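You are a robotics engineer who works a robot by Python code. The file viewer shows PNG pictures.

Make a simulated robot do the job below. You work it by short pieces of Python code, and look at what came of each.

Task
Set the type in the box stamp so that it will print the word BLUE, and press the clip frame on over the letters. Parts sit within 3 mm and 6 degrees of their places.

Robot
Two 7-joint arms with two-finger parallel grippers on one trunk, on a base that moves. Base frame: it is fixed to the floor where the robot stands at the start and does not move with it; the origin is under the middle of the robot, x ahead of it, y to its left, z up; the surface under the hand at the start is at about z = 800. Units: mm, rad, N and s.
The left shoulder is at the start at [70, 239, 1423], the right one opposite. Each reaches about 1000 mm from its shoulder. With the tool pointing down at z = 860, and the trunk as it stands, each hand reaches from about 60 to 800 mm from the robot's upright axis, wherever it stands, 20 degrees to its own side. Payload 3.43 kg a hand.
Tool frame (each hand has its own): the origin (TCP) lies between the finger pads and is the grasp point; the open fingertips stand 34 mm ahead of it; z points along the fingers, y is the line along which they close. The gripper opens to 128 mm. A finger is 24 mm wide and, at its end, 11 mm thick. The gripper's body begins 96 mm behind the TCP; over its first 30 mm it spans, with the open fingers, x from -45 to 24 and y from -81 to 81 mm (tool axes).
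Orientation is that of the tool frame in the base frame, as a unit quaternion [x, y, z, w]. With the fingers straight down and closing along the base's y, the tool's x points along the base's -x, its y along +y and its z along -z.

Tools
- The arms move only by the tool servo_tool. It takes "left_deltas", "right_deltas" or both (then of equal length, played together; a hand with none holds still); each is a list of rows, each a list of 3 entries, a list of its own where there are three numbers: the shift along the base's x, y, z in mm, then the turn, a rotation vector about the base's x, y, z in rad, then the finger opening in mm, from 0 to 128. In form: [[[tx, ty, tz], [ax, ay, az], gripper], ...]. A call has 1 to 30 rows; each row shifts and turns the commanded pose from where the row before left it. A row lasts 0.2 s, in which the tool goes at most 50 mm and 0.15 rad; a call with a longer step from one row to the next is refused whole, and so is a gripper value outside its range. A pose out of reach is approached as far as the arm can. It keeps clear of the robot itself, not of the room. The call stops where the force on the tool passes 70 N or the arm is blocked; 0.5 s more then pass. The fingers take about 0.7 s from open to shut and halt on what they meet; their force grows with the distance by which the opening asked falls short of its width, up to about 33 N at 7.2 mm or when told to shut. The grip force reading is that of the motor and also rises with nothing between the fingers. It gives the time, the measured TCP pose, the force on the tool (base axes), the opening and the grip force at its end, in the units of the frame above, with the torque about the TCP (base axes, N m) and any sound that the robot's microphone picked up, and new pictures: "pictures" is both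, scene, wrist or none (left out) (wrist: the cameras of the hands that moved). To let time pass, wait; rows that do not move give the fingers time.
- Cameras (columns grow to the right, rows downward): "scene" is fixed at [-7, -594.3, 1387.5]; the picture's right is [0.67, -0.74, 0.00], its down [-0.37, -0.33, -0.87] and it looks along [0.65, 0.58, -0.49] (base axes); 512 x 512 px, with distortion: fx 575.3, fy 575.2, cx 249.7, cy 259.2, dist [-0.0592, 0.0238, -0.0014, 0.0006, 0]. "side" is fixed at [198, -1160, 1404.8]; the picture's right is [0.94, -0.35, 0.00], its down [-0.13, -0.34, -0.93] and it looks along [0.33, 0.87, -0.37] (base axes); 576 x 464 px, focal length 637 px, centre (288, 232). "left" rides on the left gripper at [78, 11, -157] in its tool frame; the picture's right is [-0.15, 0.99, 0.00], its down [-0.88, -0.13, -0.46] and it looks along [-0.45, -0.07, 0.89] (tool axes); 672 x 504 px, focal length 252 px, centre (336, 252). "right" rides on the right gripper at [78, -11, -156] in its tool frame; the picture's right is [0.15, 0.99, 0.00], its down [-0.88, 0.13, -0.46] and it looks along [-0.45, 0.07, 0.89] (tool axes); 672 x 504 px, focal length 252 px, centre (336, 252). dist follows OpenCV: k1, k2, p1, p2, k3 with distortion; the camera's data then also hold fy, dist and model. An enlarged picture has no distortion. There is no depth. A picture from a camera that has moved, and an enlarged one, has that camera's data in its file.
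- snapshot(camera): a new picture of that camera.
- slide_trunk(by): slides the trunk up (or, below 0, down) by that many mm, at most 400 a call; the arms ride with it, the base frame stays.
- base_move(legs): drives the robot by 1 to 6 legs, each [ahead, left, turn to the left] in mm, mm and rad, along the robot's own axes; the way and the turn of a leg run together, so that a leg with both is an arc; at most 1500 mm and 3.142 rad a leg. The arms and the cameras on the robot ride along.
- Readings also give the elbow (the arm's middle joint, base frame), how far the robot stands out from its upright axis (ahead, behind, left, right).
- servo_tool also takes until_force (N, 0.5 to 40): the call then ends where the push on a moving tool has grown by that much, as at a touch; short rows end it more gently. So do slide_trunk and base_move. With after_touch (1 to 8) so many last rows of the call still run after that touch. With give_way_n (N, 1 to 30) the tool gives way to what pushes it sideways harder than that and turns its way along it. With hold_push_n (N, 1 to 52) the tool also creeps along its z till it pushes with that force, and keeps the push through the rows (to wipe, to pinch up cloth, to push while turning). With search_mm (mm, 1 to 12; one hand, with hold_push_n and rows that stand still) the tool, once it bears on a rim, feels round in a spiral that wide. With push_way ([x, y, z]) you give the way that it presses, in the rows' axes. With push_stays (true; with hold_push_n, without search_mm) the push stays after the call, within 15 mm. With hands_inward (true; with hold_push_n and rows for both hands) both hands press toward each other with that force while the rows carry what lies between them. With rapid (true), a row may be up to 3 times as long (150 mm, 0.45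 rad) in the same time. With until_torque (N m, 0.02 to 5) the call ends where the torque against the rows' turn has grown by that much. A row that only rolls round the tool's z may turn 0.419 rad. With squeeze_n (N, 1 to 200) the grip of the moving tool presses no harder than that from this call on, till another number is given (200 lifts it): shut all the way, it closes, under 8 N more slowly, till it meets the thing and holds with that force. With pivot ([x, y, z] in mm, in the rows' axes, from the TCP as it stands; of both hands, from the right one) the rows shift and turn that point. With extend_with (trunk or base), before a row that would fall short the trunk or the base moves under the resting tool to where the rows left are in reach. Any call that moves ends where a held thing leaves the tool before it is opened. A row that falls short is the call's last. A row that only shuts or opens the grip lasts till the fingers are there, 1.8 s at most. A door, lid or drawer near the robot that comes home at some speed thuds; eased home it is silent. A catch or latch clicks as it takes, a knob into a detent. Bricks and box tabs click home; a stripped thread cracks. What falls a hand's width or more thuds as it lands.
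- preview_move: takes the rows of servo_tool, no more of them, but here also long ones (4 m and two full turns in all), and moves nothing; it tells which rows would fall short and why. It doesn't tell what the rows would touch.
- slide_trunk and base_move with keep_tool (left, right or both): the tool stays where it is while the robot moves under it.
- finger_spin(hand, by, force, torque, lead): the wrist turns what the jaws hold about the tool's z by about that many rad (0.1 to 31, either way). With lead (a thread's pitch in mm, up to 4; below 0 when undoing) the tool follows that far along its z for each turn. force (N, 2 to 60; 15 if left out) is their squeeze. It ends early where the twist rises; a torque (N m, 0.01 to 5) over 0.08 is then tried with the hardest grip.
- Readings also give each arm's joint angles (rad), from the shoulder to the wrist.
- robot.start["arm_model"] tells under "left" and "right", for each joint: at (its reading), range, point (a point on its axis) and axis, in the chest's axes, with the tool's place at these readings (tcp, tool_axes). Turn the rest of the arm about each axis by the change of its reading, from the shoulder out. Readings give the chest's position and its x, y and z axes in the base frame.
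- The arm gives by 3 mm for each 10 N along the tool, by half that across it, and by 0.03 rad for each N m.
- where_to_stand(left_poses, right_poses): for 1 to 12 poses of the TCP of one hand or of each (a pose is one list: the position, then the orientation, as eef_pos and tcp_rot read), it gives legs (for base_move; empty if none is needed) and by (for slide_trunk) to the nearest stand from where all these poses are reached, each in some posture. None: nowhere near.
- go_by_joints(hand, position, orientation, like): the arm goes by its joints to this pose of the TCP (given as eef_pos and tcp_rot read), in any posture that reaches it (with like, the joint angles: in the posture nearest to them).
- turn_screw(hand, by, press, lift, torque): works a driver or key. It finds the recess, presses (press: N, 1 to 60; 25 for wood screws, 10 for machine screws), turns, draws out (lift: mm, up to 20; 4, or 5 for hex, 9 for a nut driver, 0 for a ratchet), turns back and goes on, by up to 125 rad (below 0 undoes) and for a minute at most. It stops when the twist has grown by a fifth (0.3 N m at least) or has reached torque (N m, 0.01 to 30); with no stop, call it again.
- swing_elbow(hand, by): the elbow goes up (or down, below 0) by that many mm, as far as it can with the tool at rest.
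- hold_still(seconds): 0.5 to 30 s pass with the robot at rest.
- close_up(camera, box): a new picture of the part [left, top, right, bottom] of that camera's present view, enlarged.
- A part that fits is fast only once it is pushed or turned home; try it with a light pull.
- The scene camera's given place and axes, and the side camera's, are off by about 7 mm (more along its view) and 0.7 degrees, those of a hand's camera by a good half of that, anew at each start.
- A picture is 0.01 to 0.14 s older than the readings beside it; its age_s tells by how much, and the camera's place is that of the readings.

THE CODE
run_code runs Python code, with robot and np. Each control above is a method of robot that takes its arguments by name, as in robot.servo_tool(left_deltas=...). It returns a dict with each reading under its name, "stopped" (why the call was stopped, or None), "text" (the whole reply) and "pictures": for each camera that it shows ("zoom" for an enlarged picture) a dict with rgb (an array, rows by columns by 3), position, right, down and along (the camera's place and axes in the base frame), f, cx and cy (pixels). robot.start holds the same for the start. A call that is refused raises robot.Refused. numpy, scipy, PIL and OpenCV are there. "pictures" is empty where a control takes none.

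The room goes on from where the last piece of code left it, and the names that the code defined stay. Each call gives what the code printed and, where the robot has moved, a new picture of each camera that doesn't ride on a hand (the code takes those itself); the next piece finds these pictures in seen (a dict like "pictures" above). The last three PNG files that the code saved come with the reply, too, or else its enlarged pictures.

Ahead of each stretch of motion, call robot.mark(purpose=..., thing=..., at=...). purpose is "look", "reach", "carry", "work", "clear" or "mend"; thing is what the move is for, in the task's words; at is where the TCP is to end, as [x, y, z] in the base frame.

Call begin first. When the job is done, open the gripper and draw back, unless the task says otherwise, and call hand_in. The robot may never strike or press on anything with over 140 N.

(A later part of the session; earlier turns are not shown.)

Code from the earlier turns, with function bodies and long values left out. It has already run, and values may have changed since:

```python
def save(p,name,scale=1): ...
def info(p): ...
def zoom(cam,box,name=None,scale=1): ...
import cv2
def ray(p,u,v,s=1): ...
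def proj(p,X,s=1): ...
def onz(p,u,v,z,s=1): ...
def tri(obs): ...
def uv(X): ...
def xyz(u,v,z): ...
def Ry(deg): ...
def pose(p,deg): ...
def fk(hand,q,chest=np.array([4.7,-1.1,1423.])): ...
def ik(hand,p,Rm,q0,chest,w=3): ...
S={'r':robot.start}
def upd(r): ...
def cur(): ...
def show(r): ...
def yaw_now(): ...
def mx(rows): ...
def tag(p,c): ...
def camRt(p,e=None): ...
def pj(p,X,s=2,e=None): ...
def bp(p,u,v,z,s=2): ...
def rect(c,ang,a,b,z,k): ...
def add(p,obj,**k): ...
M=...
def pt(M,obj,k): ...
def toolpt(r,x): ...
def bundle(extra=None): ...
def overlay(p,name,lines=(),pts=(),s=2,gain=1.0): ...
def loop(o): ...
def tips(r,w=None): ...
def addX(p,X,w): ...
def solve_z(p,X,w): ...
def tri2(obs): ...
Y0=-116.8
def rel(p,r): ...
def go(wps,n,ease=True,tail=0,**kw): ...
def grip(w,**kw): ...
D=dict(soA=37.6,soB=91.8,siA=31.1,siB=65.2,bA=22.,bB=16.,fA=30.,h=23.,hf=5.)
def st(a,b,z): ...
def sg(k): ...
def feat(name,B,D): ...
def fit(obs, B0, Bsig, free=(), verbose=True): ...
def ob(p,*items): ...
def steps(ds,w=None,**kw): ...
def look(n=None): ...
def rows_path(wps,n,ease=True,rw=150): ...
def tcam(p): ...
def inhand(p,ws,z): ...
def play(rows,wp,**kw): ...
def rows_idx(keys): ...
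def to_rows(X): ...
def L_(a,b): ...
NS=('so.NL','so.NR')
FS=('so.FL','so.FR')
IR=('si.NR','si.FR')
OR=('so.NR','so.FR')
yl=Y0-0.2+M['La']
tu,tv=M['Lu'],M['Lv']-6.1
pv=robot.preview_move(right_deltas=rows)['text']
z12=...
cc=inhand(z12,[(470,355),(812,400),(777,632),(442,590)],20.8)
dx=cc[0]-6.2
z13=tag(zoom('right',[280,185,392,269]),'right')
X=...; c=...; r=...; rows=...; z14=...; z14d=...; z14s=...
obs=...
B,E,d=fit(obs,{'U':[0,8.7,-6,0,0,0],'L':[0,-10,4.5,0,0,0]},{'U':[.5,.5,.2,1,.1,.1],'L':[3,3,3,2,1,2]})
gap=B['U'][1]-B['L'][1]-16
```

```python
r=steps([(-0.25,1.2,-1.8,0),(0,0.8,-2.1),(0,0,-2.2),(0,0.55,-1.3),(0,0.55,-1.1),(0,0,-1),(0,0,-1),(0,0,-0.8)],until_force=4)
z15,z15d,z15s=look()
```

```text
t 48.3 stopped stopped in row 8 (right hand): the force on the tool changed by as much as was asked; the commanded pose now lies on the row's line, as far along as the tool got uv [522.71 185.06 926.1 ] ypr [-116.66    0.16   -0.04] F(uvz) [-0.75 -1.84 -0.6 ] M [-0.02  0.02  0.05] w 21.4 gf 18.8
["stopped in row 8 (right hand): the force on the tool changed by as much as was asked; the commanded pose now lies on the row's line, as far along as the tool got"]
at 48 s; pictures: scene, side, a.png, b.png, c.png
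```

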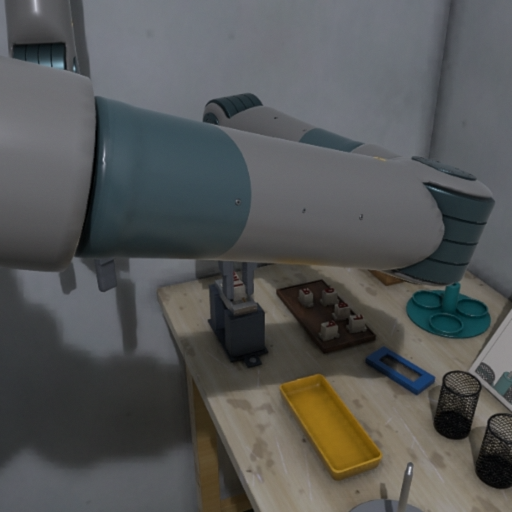

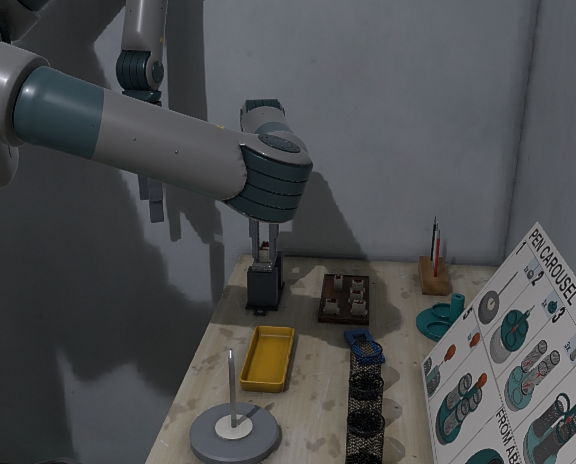

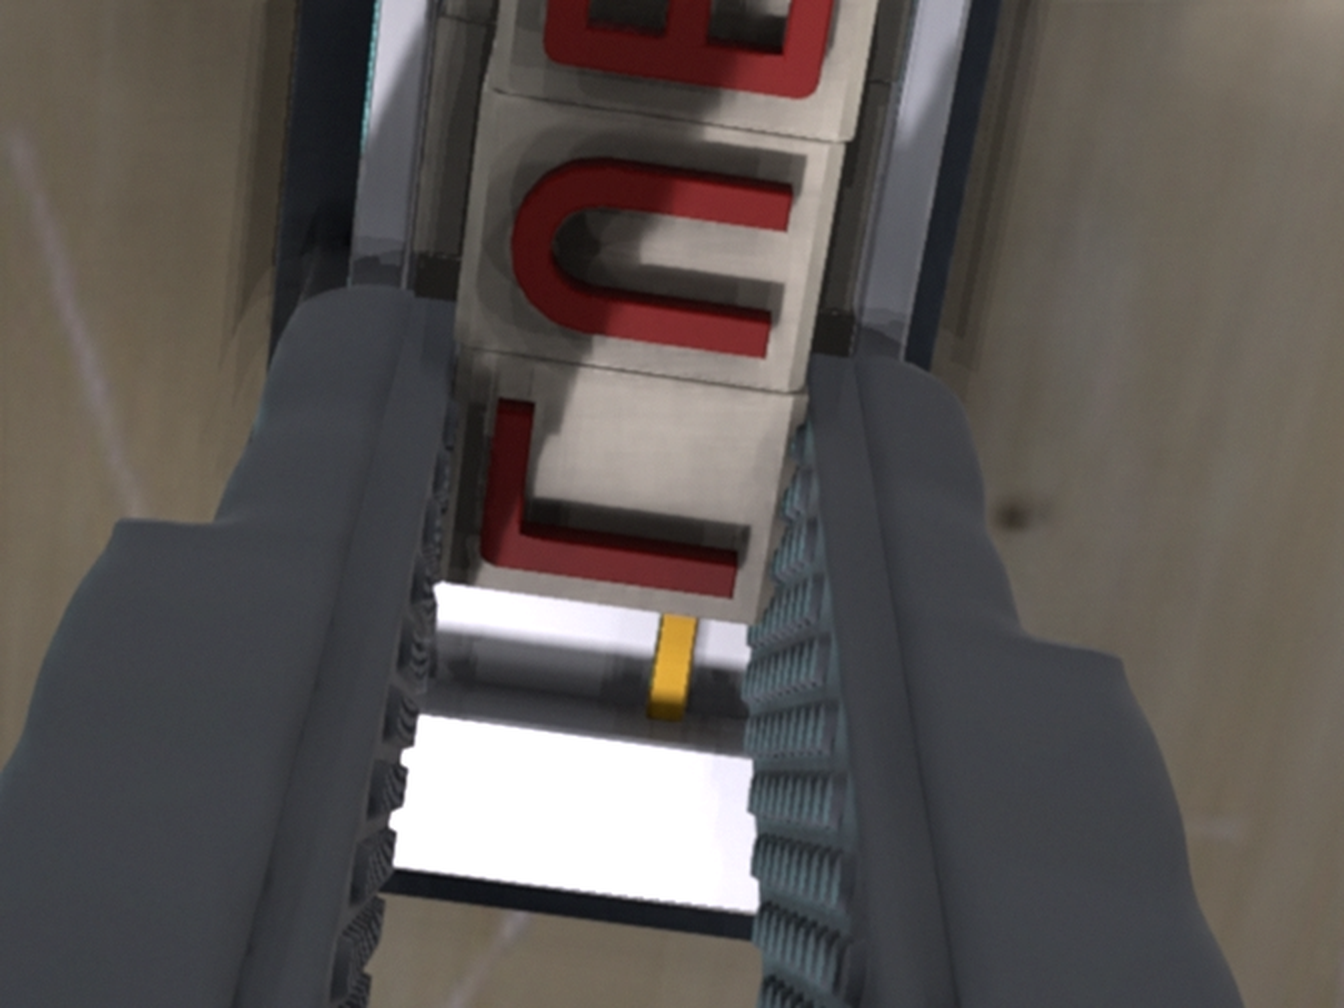

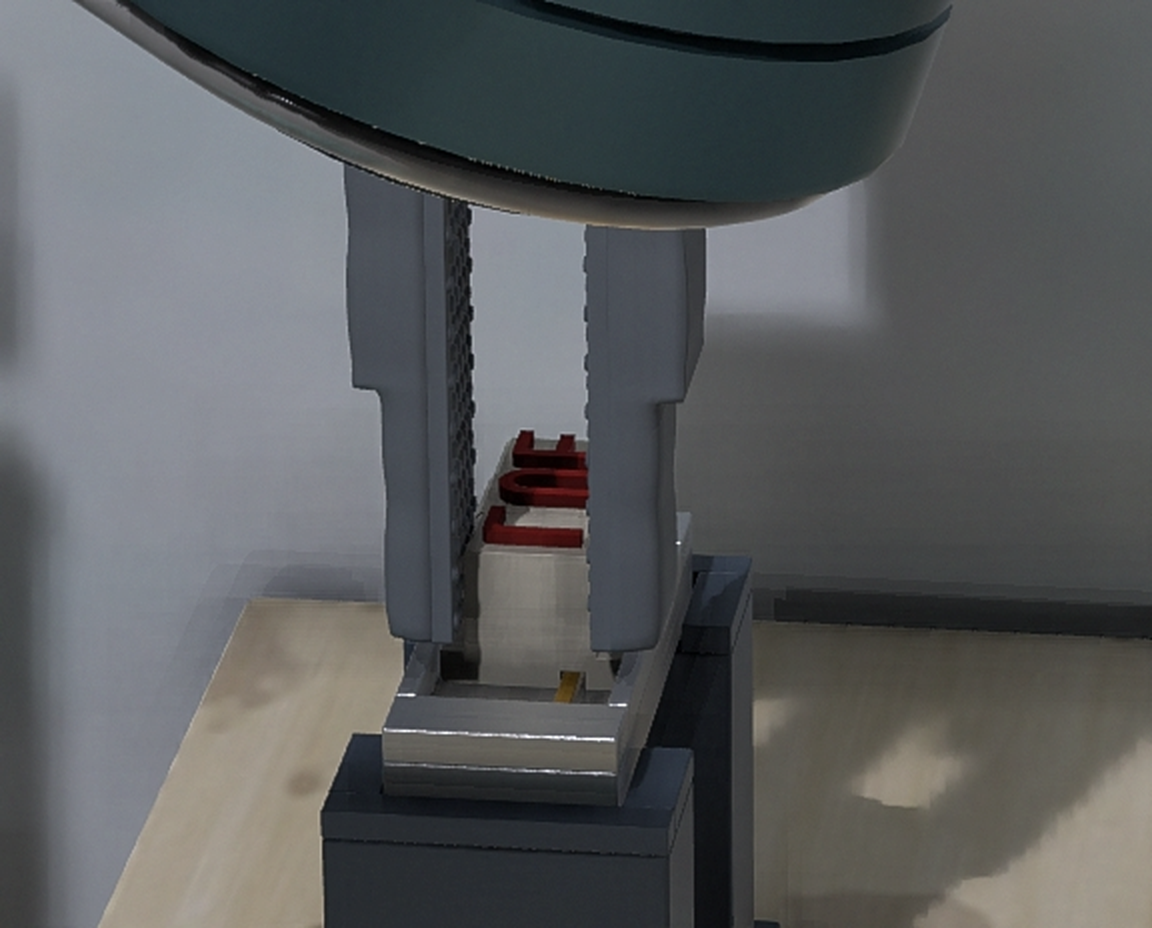

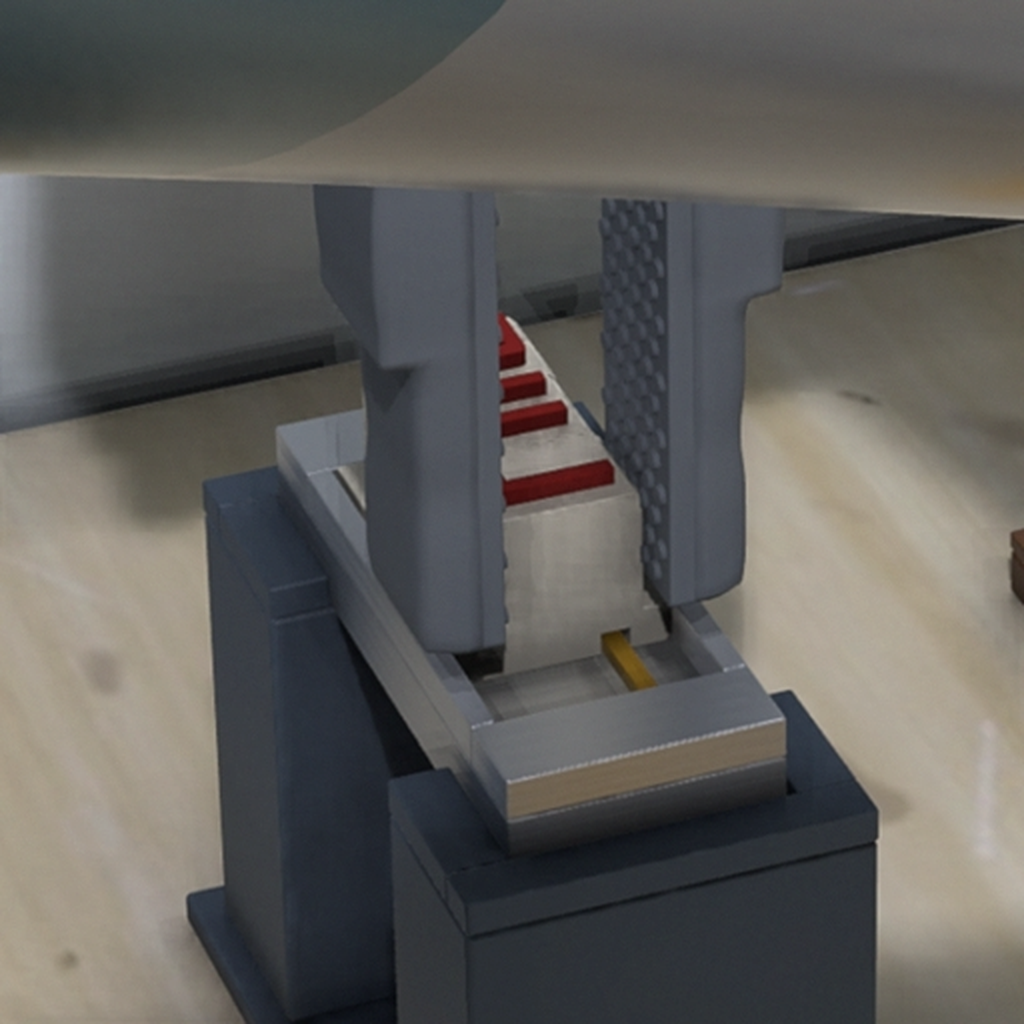

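```python
S['cmd'][2]=925.6
robot.mark(purpose='clear',thing='letter L',at=xyz(S['cmd'][0],S['cmd'][1],950).tolist())
r=grip(34)
c=S['cmd'].copy();yb=Y0+M['Ba']+0.2;tu,tv=705.7,164.7
X=rows_idx([(3,c[0],c[1],951,c[3],34),(5,c[0]+25,c[1]-2,960,c[3]-0.7,34),(11,tu-18,tv+1,910,yb,34),(14,tu,tv,876,yb,34),(17,tu,tv,855,yb,34),(18,tu,tv,852,yb,34)])
rows=to_rows(X);print(mx(rows));pv=robot.preview_move(right_deltas=rows)['text'];print(pv)
def bright(p,n,g=1.35): save(dict(rgb=np.clip(p['rgb']*g,0,255).astype(np.uint8)),n,2)
if 'every row' in pv:
    robot.mark(purpose='reach',thing='letter B',at=xyz(tu,tv,852).tolist())
    r=play(rows,[X[-1]]);print(r['right_joint angles'],r['right_elbow'])
    z16=tag(zoom('right',[280,185,392,269]),'right');bright(z16,'a.png')
    z16s=tag(zoom('scene',[192,245,277,330]),'scene');bright(z16s,'b.png')
    z16d=tag(zoom('side',[220,205,316,282]),'side');bright(z16d,'c.png')
```

```text
t 49.0 stopped None uv [523.07 185.24 926.5 ] ypr [-116.66    0.16   -0.04] F(uvz) [0.45 0.23 0.2 ] M [ 0.02 -0.02 -0.03] w 34.2 gf 0.1
(np.float64(30.329113633076727), np.float64(0.014544205970428525))
every row is in reach
t 53.1 stopped None uv [705.08 163.58 853.1 ] ypr [-121.43    0.24    0.27] F(uvz) [-0.    0.45  0.  ] M [-0.02 -0.02  0.  ] w 34.2 gf 0.0
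[1.19, 0.433, -1.436, 1.243, -1.895, 1.426, -0.215] [443.6, -390.0, 1147.5]
at 53 s; pictures: scene, side, a.png, b.png, c.png
```

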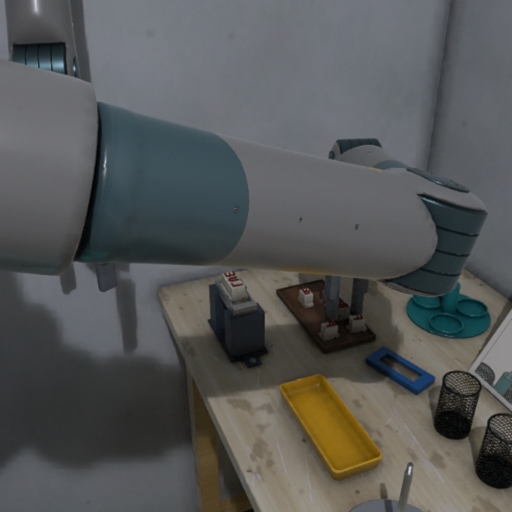

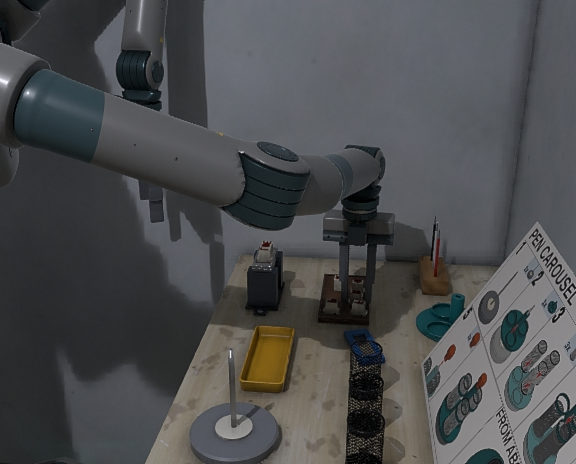

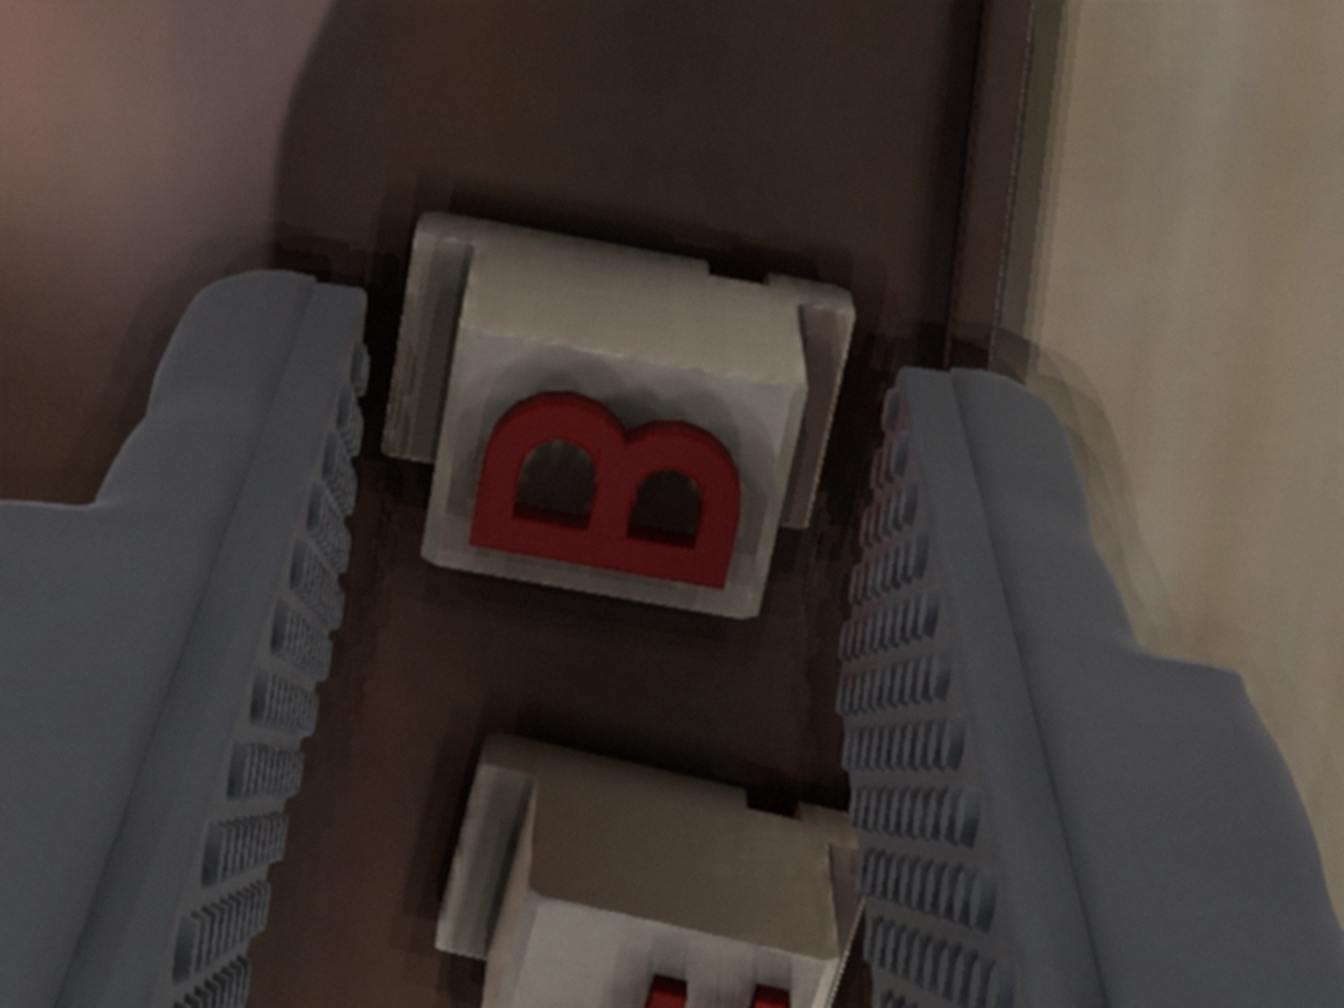

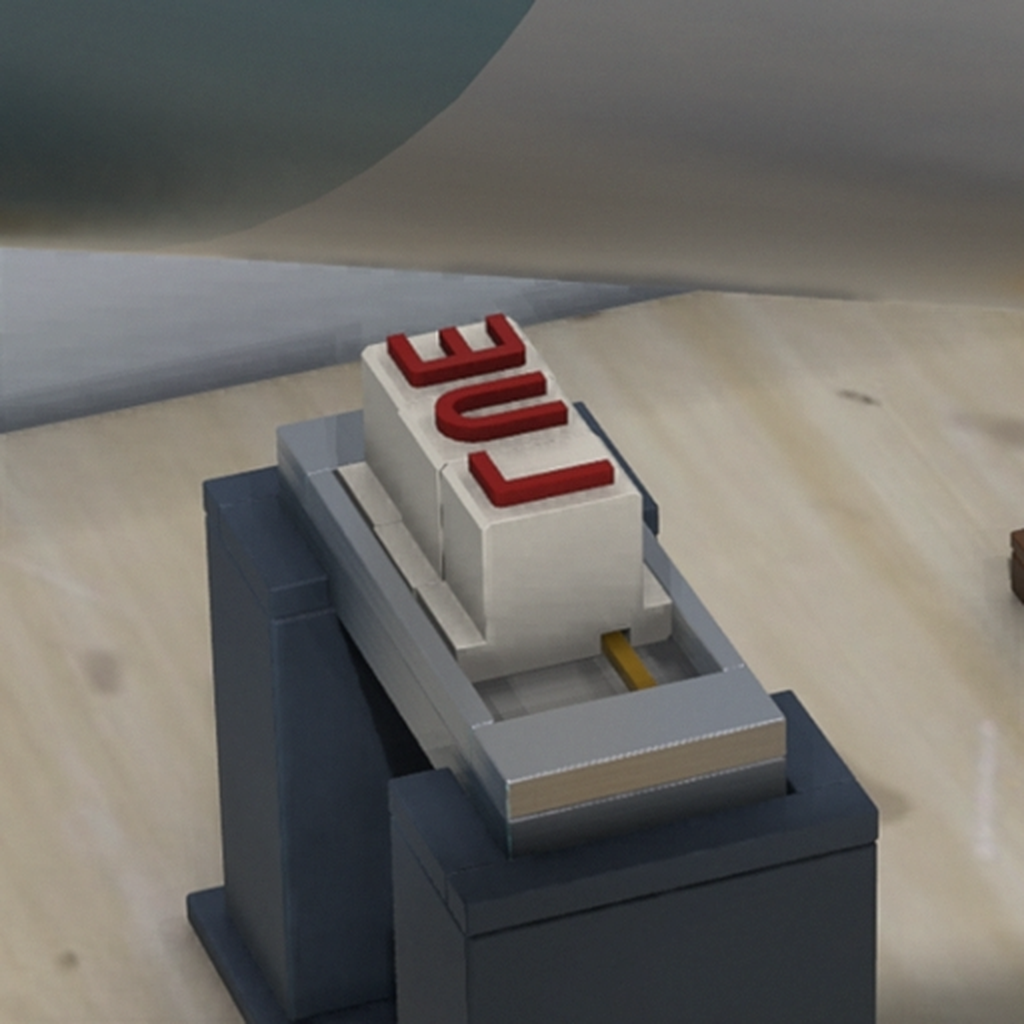

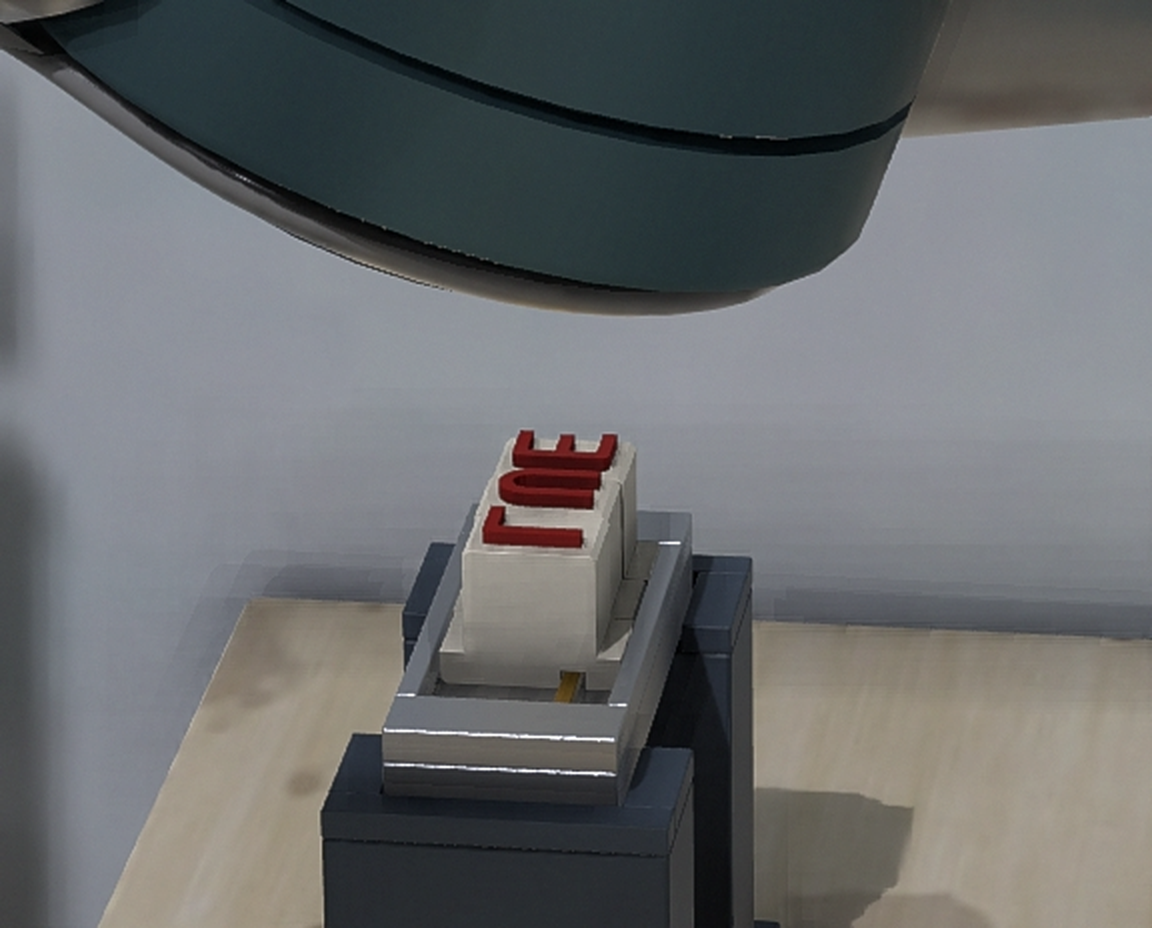

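```python
cc=inhand(z16,[(461,326),(807,388),(758,619),(420,560)],20.4)
dx=cc[0]-6.3
rows=[[xyz(cc[1]*0.8,dx,0).tolist(),[0,0,float(np.radians(-1.6))],0],[[0,0,0],[0,0,0],0],[[0,0,0],[0,0,0],0]]
r=upd(robot.servo_tool(right_deltas=rows,squeeze_n=22));S['cmd']+=np.array([cc[1]*0.8,dx,0,-1.6]);S['open']=0;show(r)
z17=tag(zoom('right',[280,185,392,269]),'right')
if 19.5<r['right_width']<22.5 and r['right_gripper_force']>12:
    c=S['cmd'].copy();ys=-117.4
    X=rows_idx([(3,c[0],c[1],884,c[3],0),(7,635,164,935,c[3]+2.5,0),(10,560,164,952,ys-0.5,0),(13,524.5,165,948,ys,0),(16,523.1,167.7,935,ys,0)])
    rows=to_rows(X);print(mx(rows))
    robot.mark(purpose='carry',thing='letter B',at=xyz(523.2,169,925).tolist())
    r=play(rows,[X[-1]])
    z18,z18d,z18s=look()
```

```text
centre [ 6.84 -0.41 20.4 ] len 21.79 wid 15.8 front x 14.73 yaw(world sense) -2.16 -2.35
t 53.9 stopped None uv [705.31 163.35 853.  ] ypr [-123.13    0.26    0.01] F(uvz) [0.22 0.   0.6 ] M [ 0.01  0.05 -0.02] w 21.0 gf 18.4
(np.float64(28.654470183359933), np.float64(0.02075175092358166))
t 57.6 stopped None uv [522.83 167.3  936.5 ] ypr [-117.23    0.22   -0.14] F(uvz) [ 0.   -0.67  0.2 ] M [ 0.01  0.03 -0.02] w 21.0 gf 19.3
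at 58 s; pictures: scene, side, a.png, b.png, c.png
```

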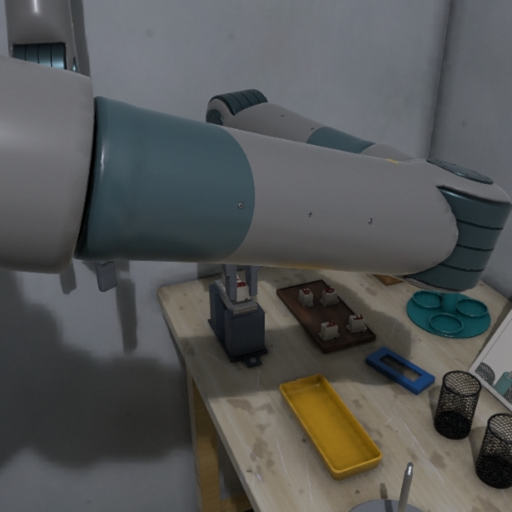

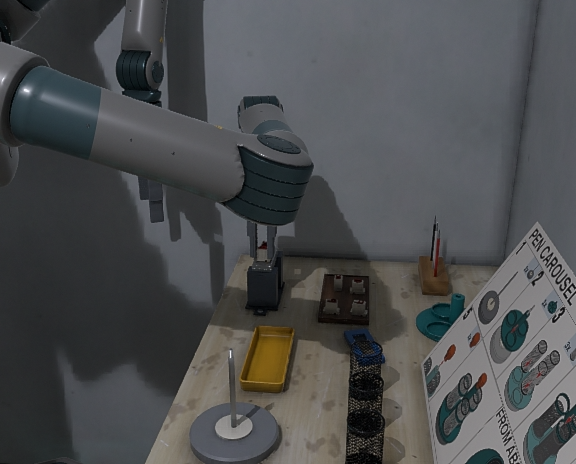

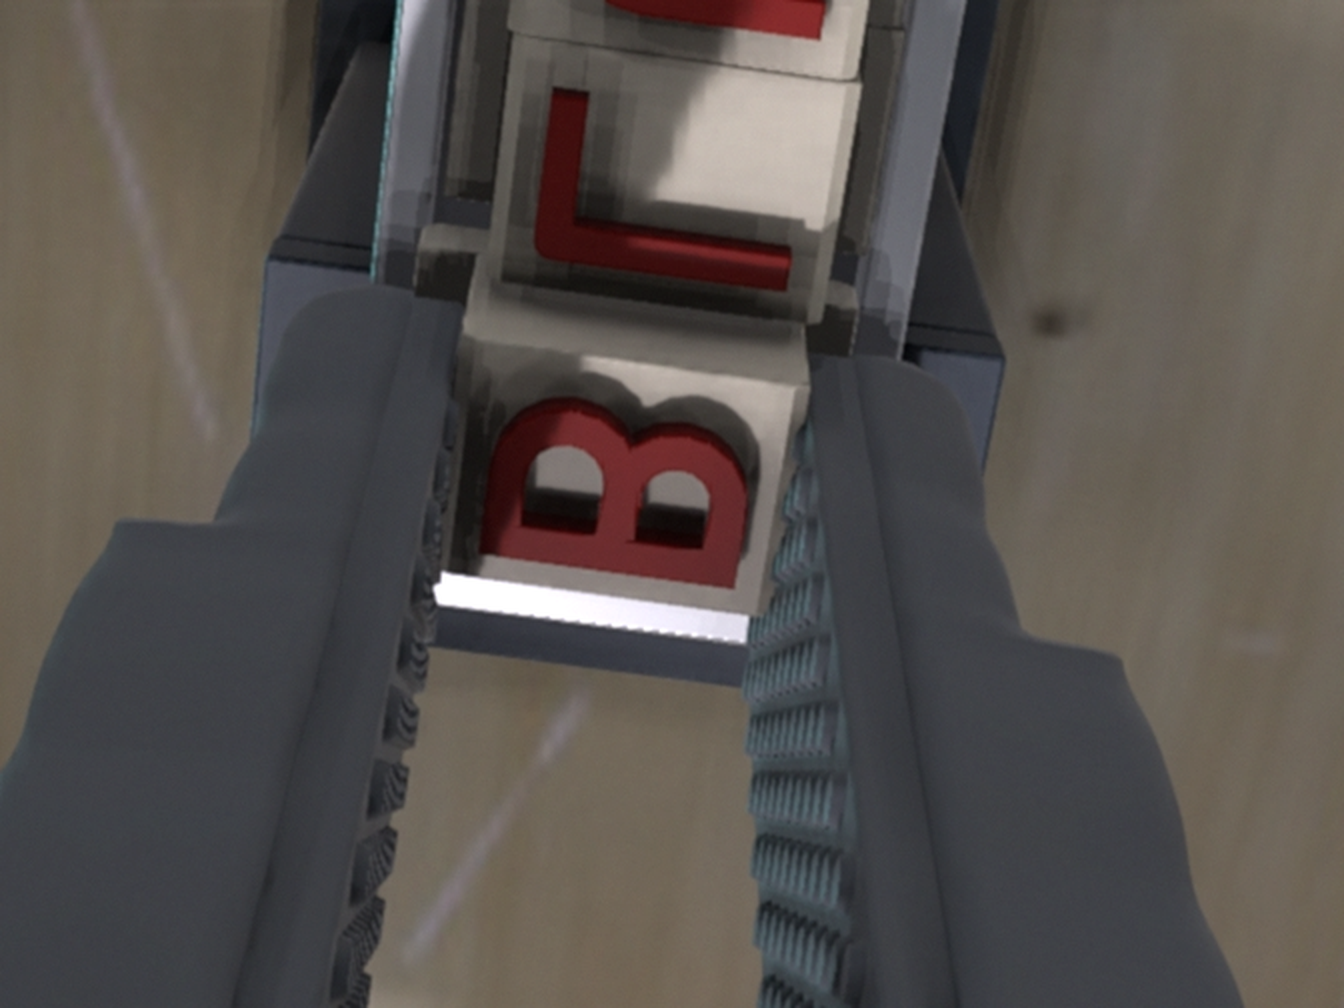

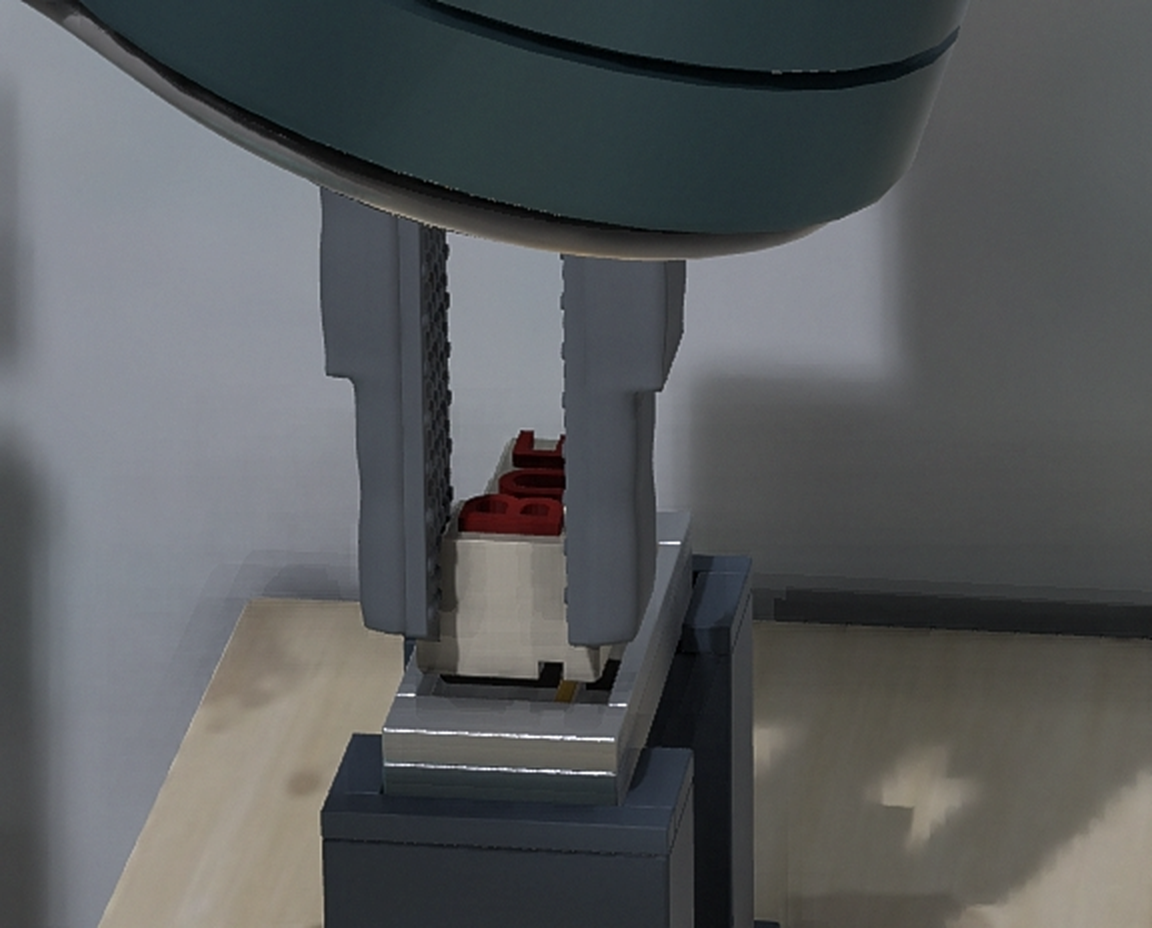

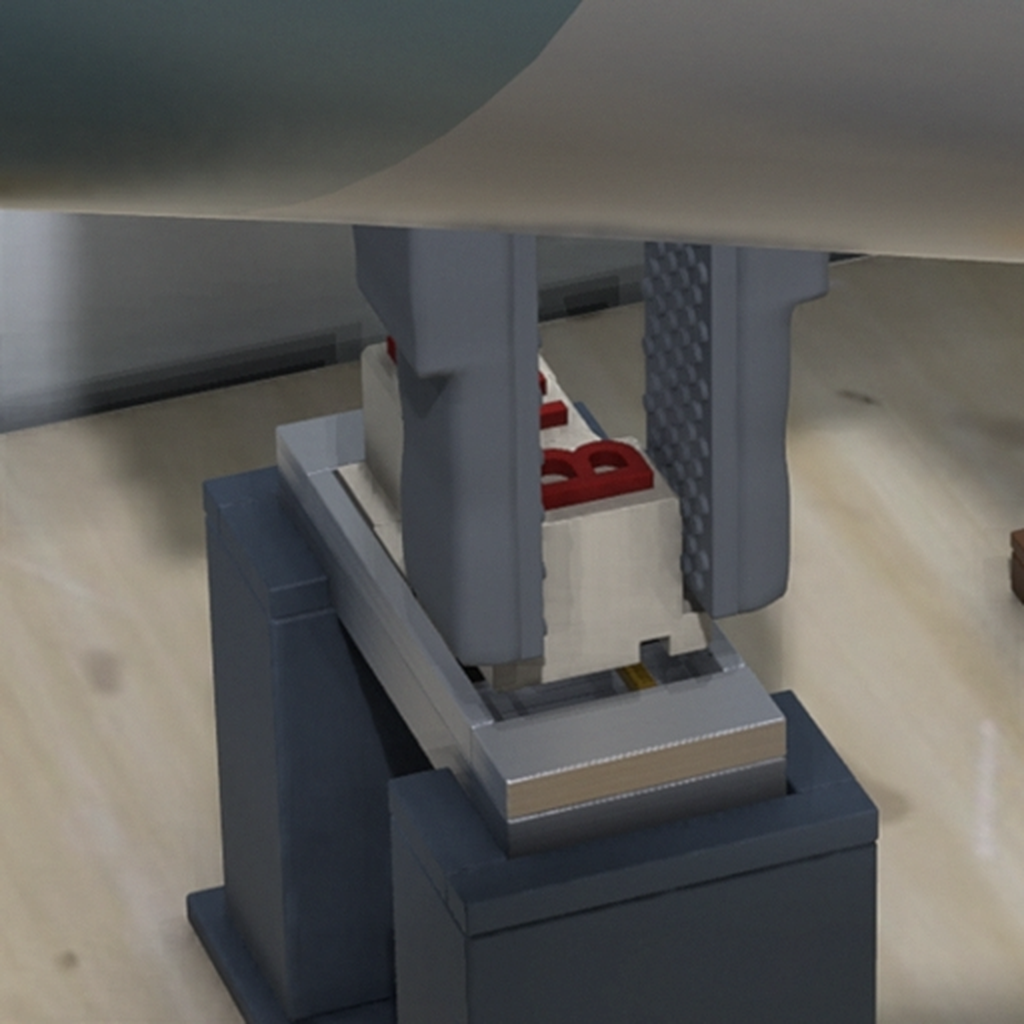

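```python
obs=ob(z18,('L_top.NL',(512,33)),('L_top.FL',(862,82)),('L_top.FR',(822,323)),('L_top.NR',(486,281)),
  ('B_bot.NL',(421,224)),('B_bot.FL',(856,285)),('B_top.NL',(464,338)),('B_top.FL',(810,385)),('B_top.FR',(770,616)),('B_top.NR',(437,573)),
  (NS,(400,10)),(NS,(373,275)),(FS,(964,10)),(FS,(903,350)),(OR,(440,606)),(OR,(745,643)))
obs+=ob(z18d,('so.NR',(383,731)),('so.FR',(618,738)),('so.FL',(692,512)),('B_bot.NR',(416,673)),('B_bot.FR',(600,682)),('B_top.NR',(441,538)))
obs+=ob(z18s,('so.NL',(276,426)),('so.NR',(507,780)),('so.FR',(786,718)),('si.NR',(494,721)),('si.FR',(721,669)),('si.NL',(331,470)),
  ('B_bot.NR',(497,693)),('B_bot.FR',(710,645)),('B_top.FR',(680,497)))
B,E,d=fit(obs,{'L':[0,-7.1,-6,0,0,0],'B':[0,-24,4,0,0,0]},{'L':[.5,.5,.2,1,.1,.1],'B':[3,3,3,2,1,2]})
gap=B['L'][1]-B['B'][1]-16;print('gap',gap,'to end wall',B['B'][1]-8+D['siB']/2)
```

```text
L [ 0.26 -7.14 -5.97  0.48  0.    0.  ] +- [0.13 0.22 0.2  0.36 0.1  0.1 ]
B [ -0.61 -24.3    3.51  -0.01   0.24  -0.82] +- [0.15 0.2  0.21 0.33 0.36 0.41]
{'right': array([-0.85,  0.71,  1.31, -1.77, -1.26,  1.53]), 'scene': array([ 0.06,  0.39, -1.25,  0.14,  0.75,  0.91]), 'side': array([-0.14,  0.05, -0.3 , -0.2 ,  0.25,  0.52])} {}
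big right B_bot.NL [ 3.28 -0.23]
big right B_top.FR [1.59 2.74]
big scene B_bot.NR [-4.08  1.42]
gap 1.152109116038197 to end wall 0.4532270629016608
at 58 s; pictures: none, as the robot has not moved
```

```python
r=steps([(0.7,0.75,-0.8,0.25),(0,0,-1.0),(0,0,-1.4),(0,0,-1.6),(0,0,-1.8),(0,0,-1.6),(0,0,-1.2),(0,0,-0.8),(0,0,-0.5)],until_force=4)
z19,z19d,z19s=look()
```

```text
t 59.7 stopped None uv [522.38 167.52 927.2 ] ypr [-117.17    0.18   -0.29] F(uvz) [-2.37  0.26  3.3 ] M [0.   0.06 0.05] w 21.0 gf 18.8
at 60 s; pictures: scene, side, a.png, b.png, c.png
```

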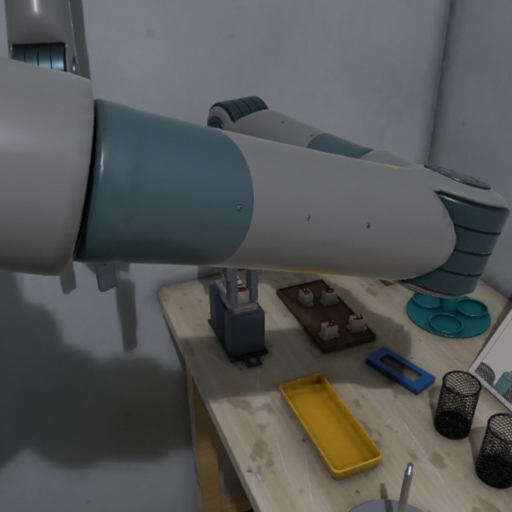

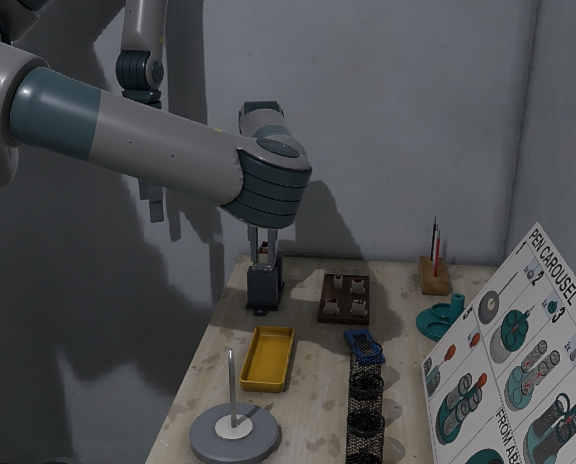

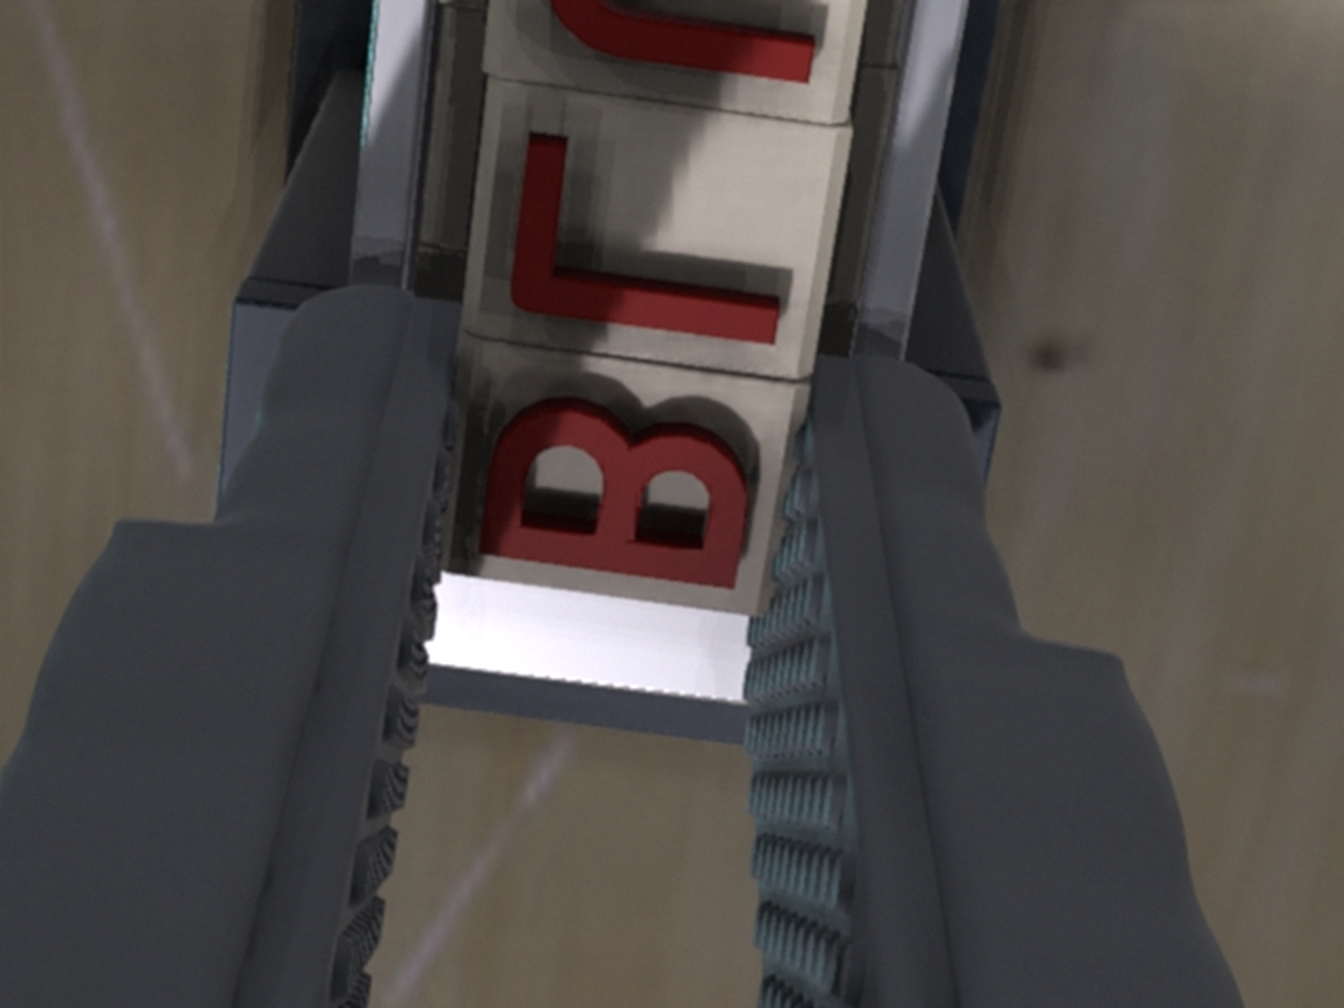

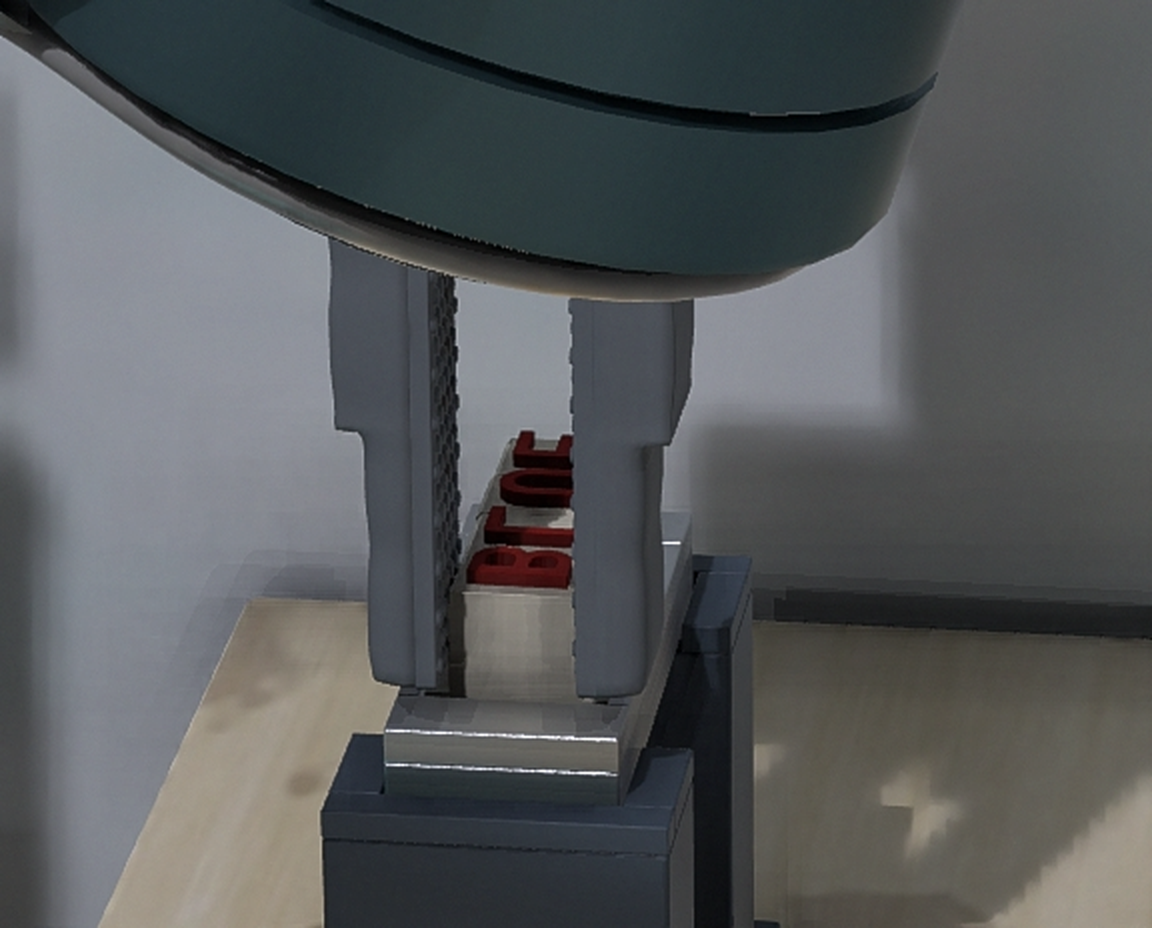

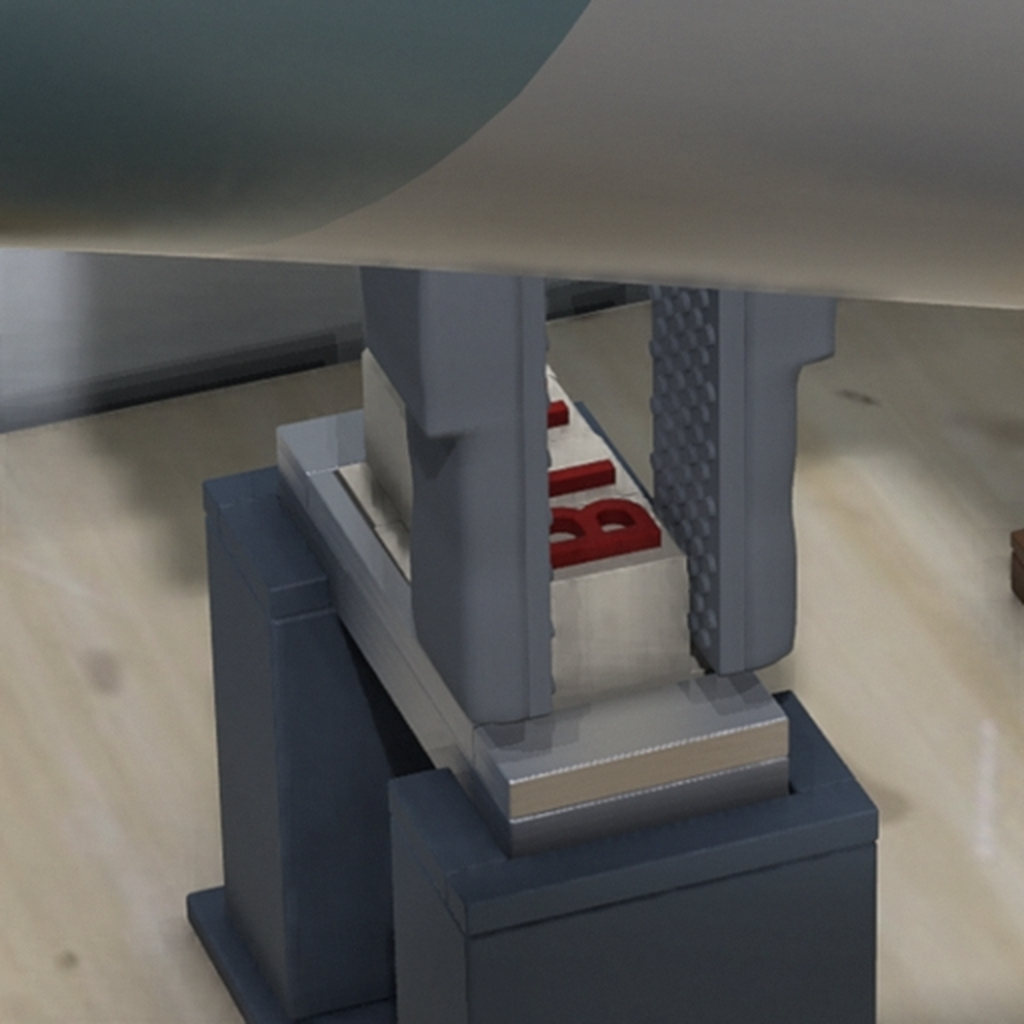

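```python
def undist_scene(u,v):
    K=np.array([[575.3,0,249.7],[0,575.2,259.2],[0,0,1]]);return cv2.undistortPoints(np.array([[[u,v]]],float),K,np.array([-0.0592,0.0238,-0.0014,0.0006,0]),P=K)[0,0]
sc=tag(dict(seen['scene']),'scene');sd_=tag(dict(seen['side']),'side')
for n,a,b in(('sheet corner',(469,369),(422,363)),('cup top',(461,384),(366,350))):
    a=undist_scene(*a);print(n,tri2([(sc,(a+.5)*2-.5),(sd_,(np.array(b)+.5)*2-.5)]))
robot.mark(purpose='clear',thing='letter B',at=xyz(S['cmd'][0],S['cmd'][1],950).tolist())
r=grip(34)
c=S['cmd'].copy();yf=Y0+M['fa']-0.2;tu,tv=M['fu'],M['fv']
X=rows_idx([(3,c[0],c[1],951,c[3],34),(5,c[0]+22,c[1]-16,960,c[3]+2,40),(12,tu-14,tv+11,900,yf-0.5,62),(15,tu,tv,866,yf,62)])
rows=to_rows(X);print(mx(rows));pv=robot.preview_move(right_deltas=rows)['text'];print(pv)
if 'every row' in pv:
    robot.mark(purpose='reach',thing='clip frame',at=xyz(tu,tv,836.5).tolist())
    r=play(rows,[X[-1]]);print(r['right_joint angles'],r['right_elbow']);r20=r
    z20=tag(zoom('right',[240,145,432,289]),'right');overlay(z20,'a.png',[(loop('fr'),(0,255,255))],gain=1.4)
    z20s=tag(zoom('scene',[192,245,277,330]),'scene');bright(z20s,'b.png')
    z20f=tag(zoom('scene',[355,325,445,415]),'scene');overlay(z20f,'c.png',tips(r),gain=1.4)
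```

```text
sheet corner (array([817.46, -23.19, 808.87]), array([-0.18,  0.89,  0.45, -0.89]))
cup top (array([ 722.6 , -103.21,  877.44]), array([-0.19,  0.87,  0.5 , -0.94]))
t 60.4 stopped None uv [523.59 167.35 925.8 ] ypr [-116.56    0.07    0.32] F(uvz) [-0.    0.22  0.  ] M [ 0.02 -0.01  0.  ] w 34.0 gf 0.0
(np.float64(38.10091278212567), np.float64(0.053140019132516536))
every row is in reach
t 64.7 stopped None uv [721.78  18.52 866.8 ] ypr [-98.35   0.42   0.21] F(uvz) [-0.31 -0.27 -0.1 ] M [0.02 0.03 0.01] w 62.1 gf 0.0
[1.173, 0.75, -1.428, 1.489, -1.85, 1.405, -0.686] [382.4, -510.0, 1162.9]
at 65 s; pictures: scene, side, a.png, b.png, c.png
```

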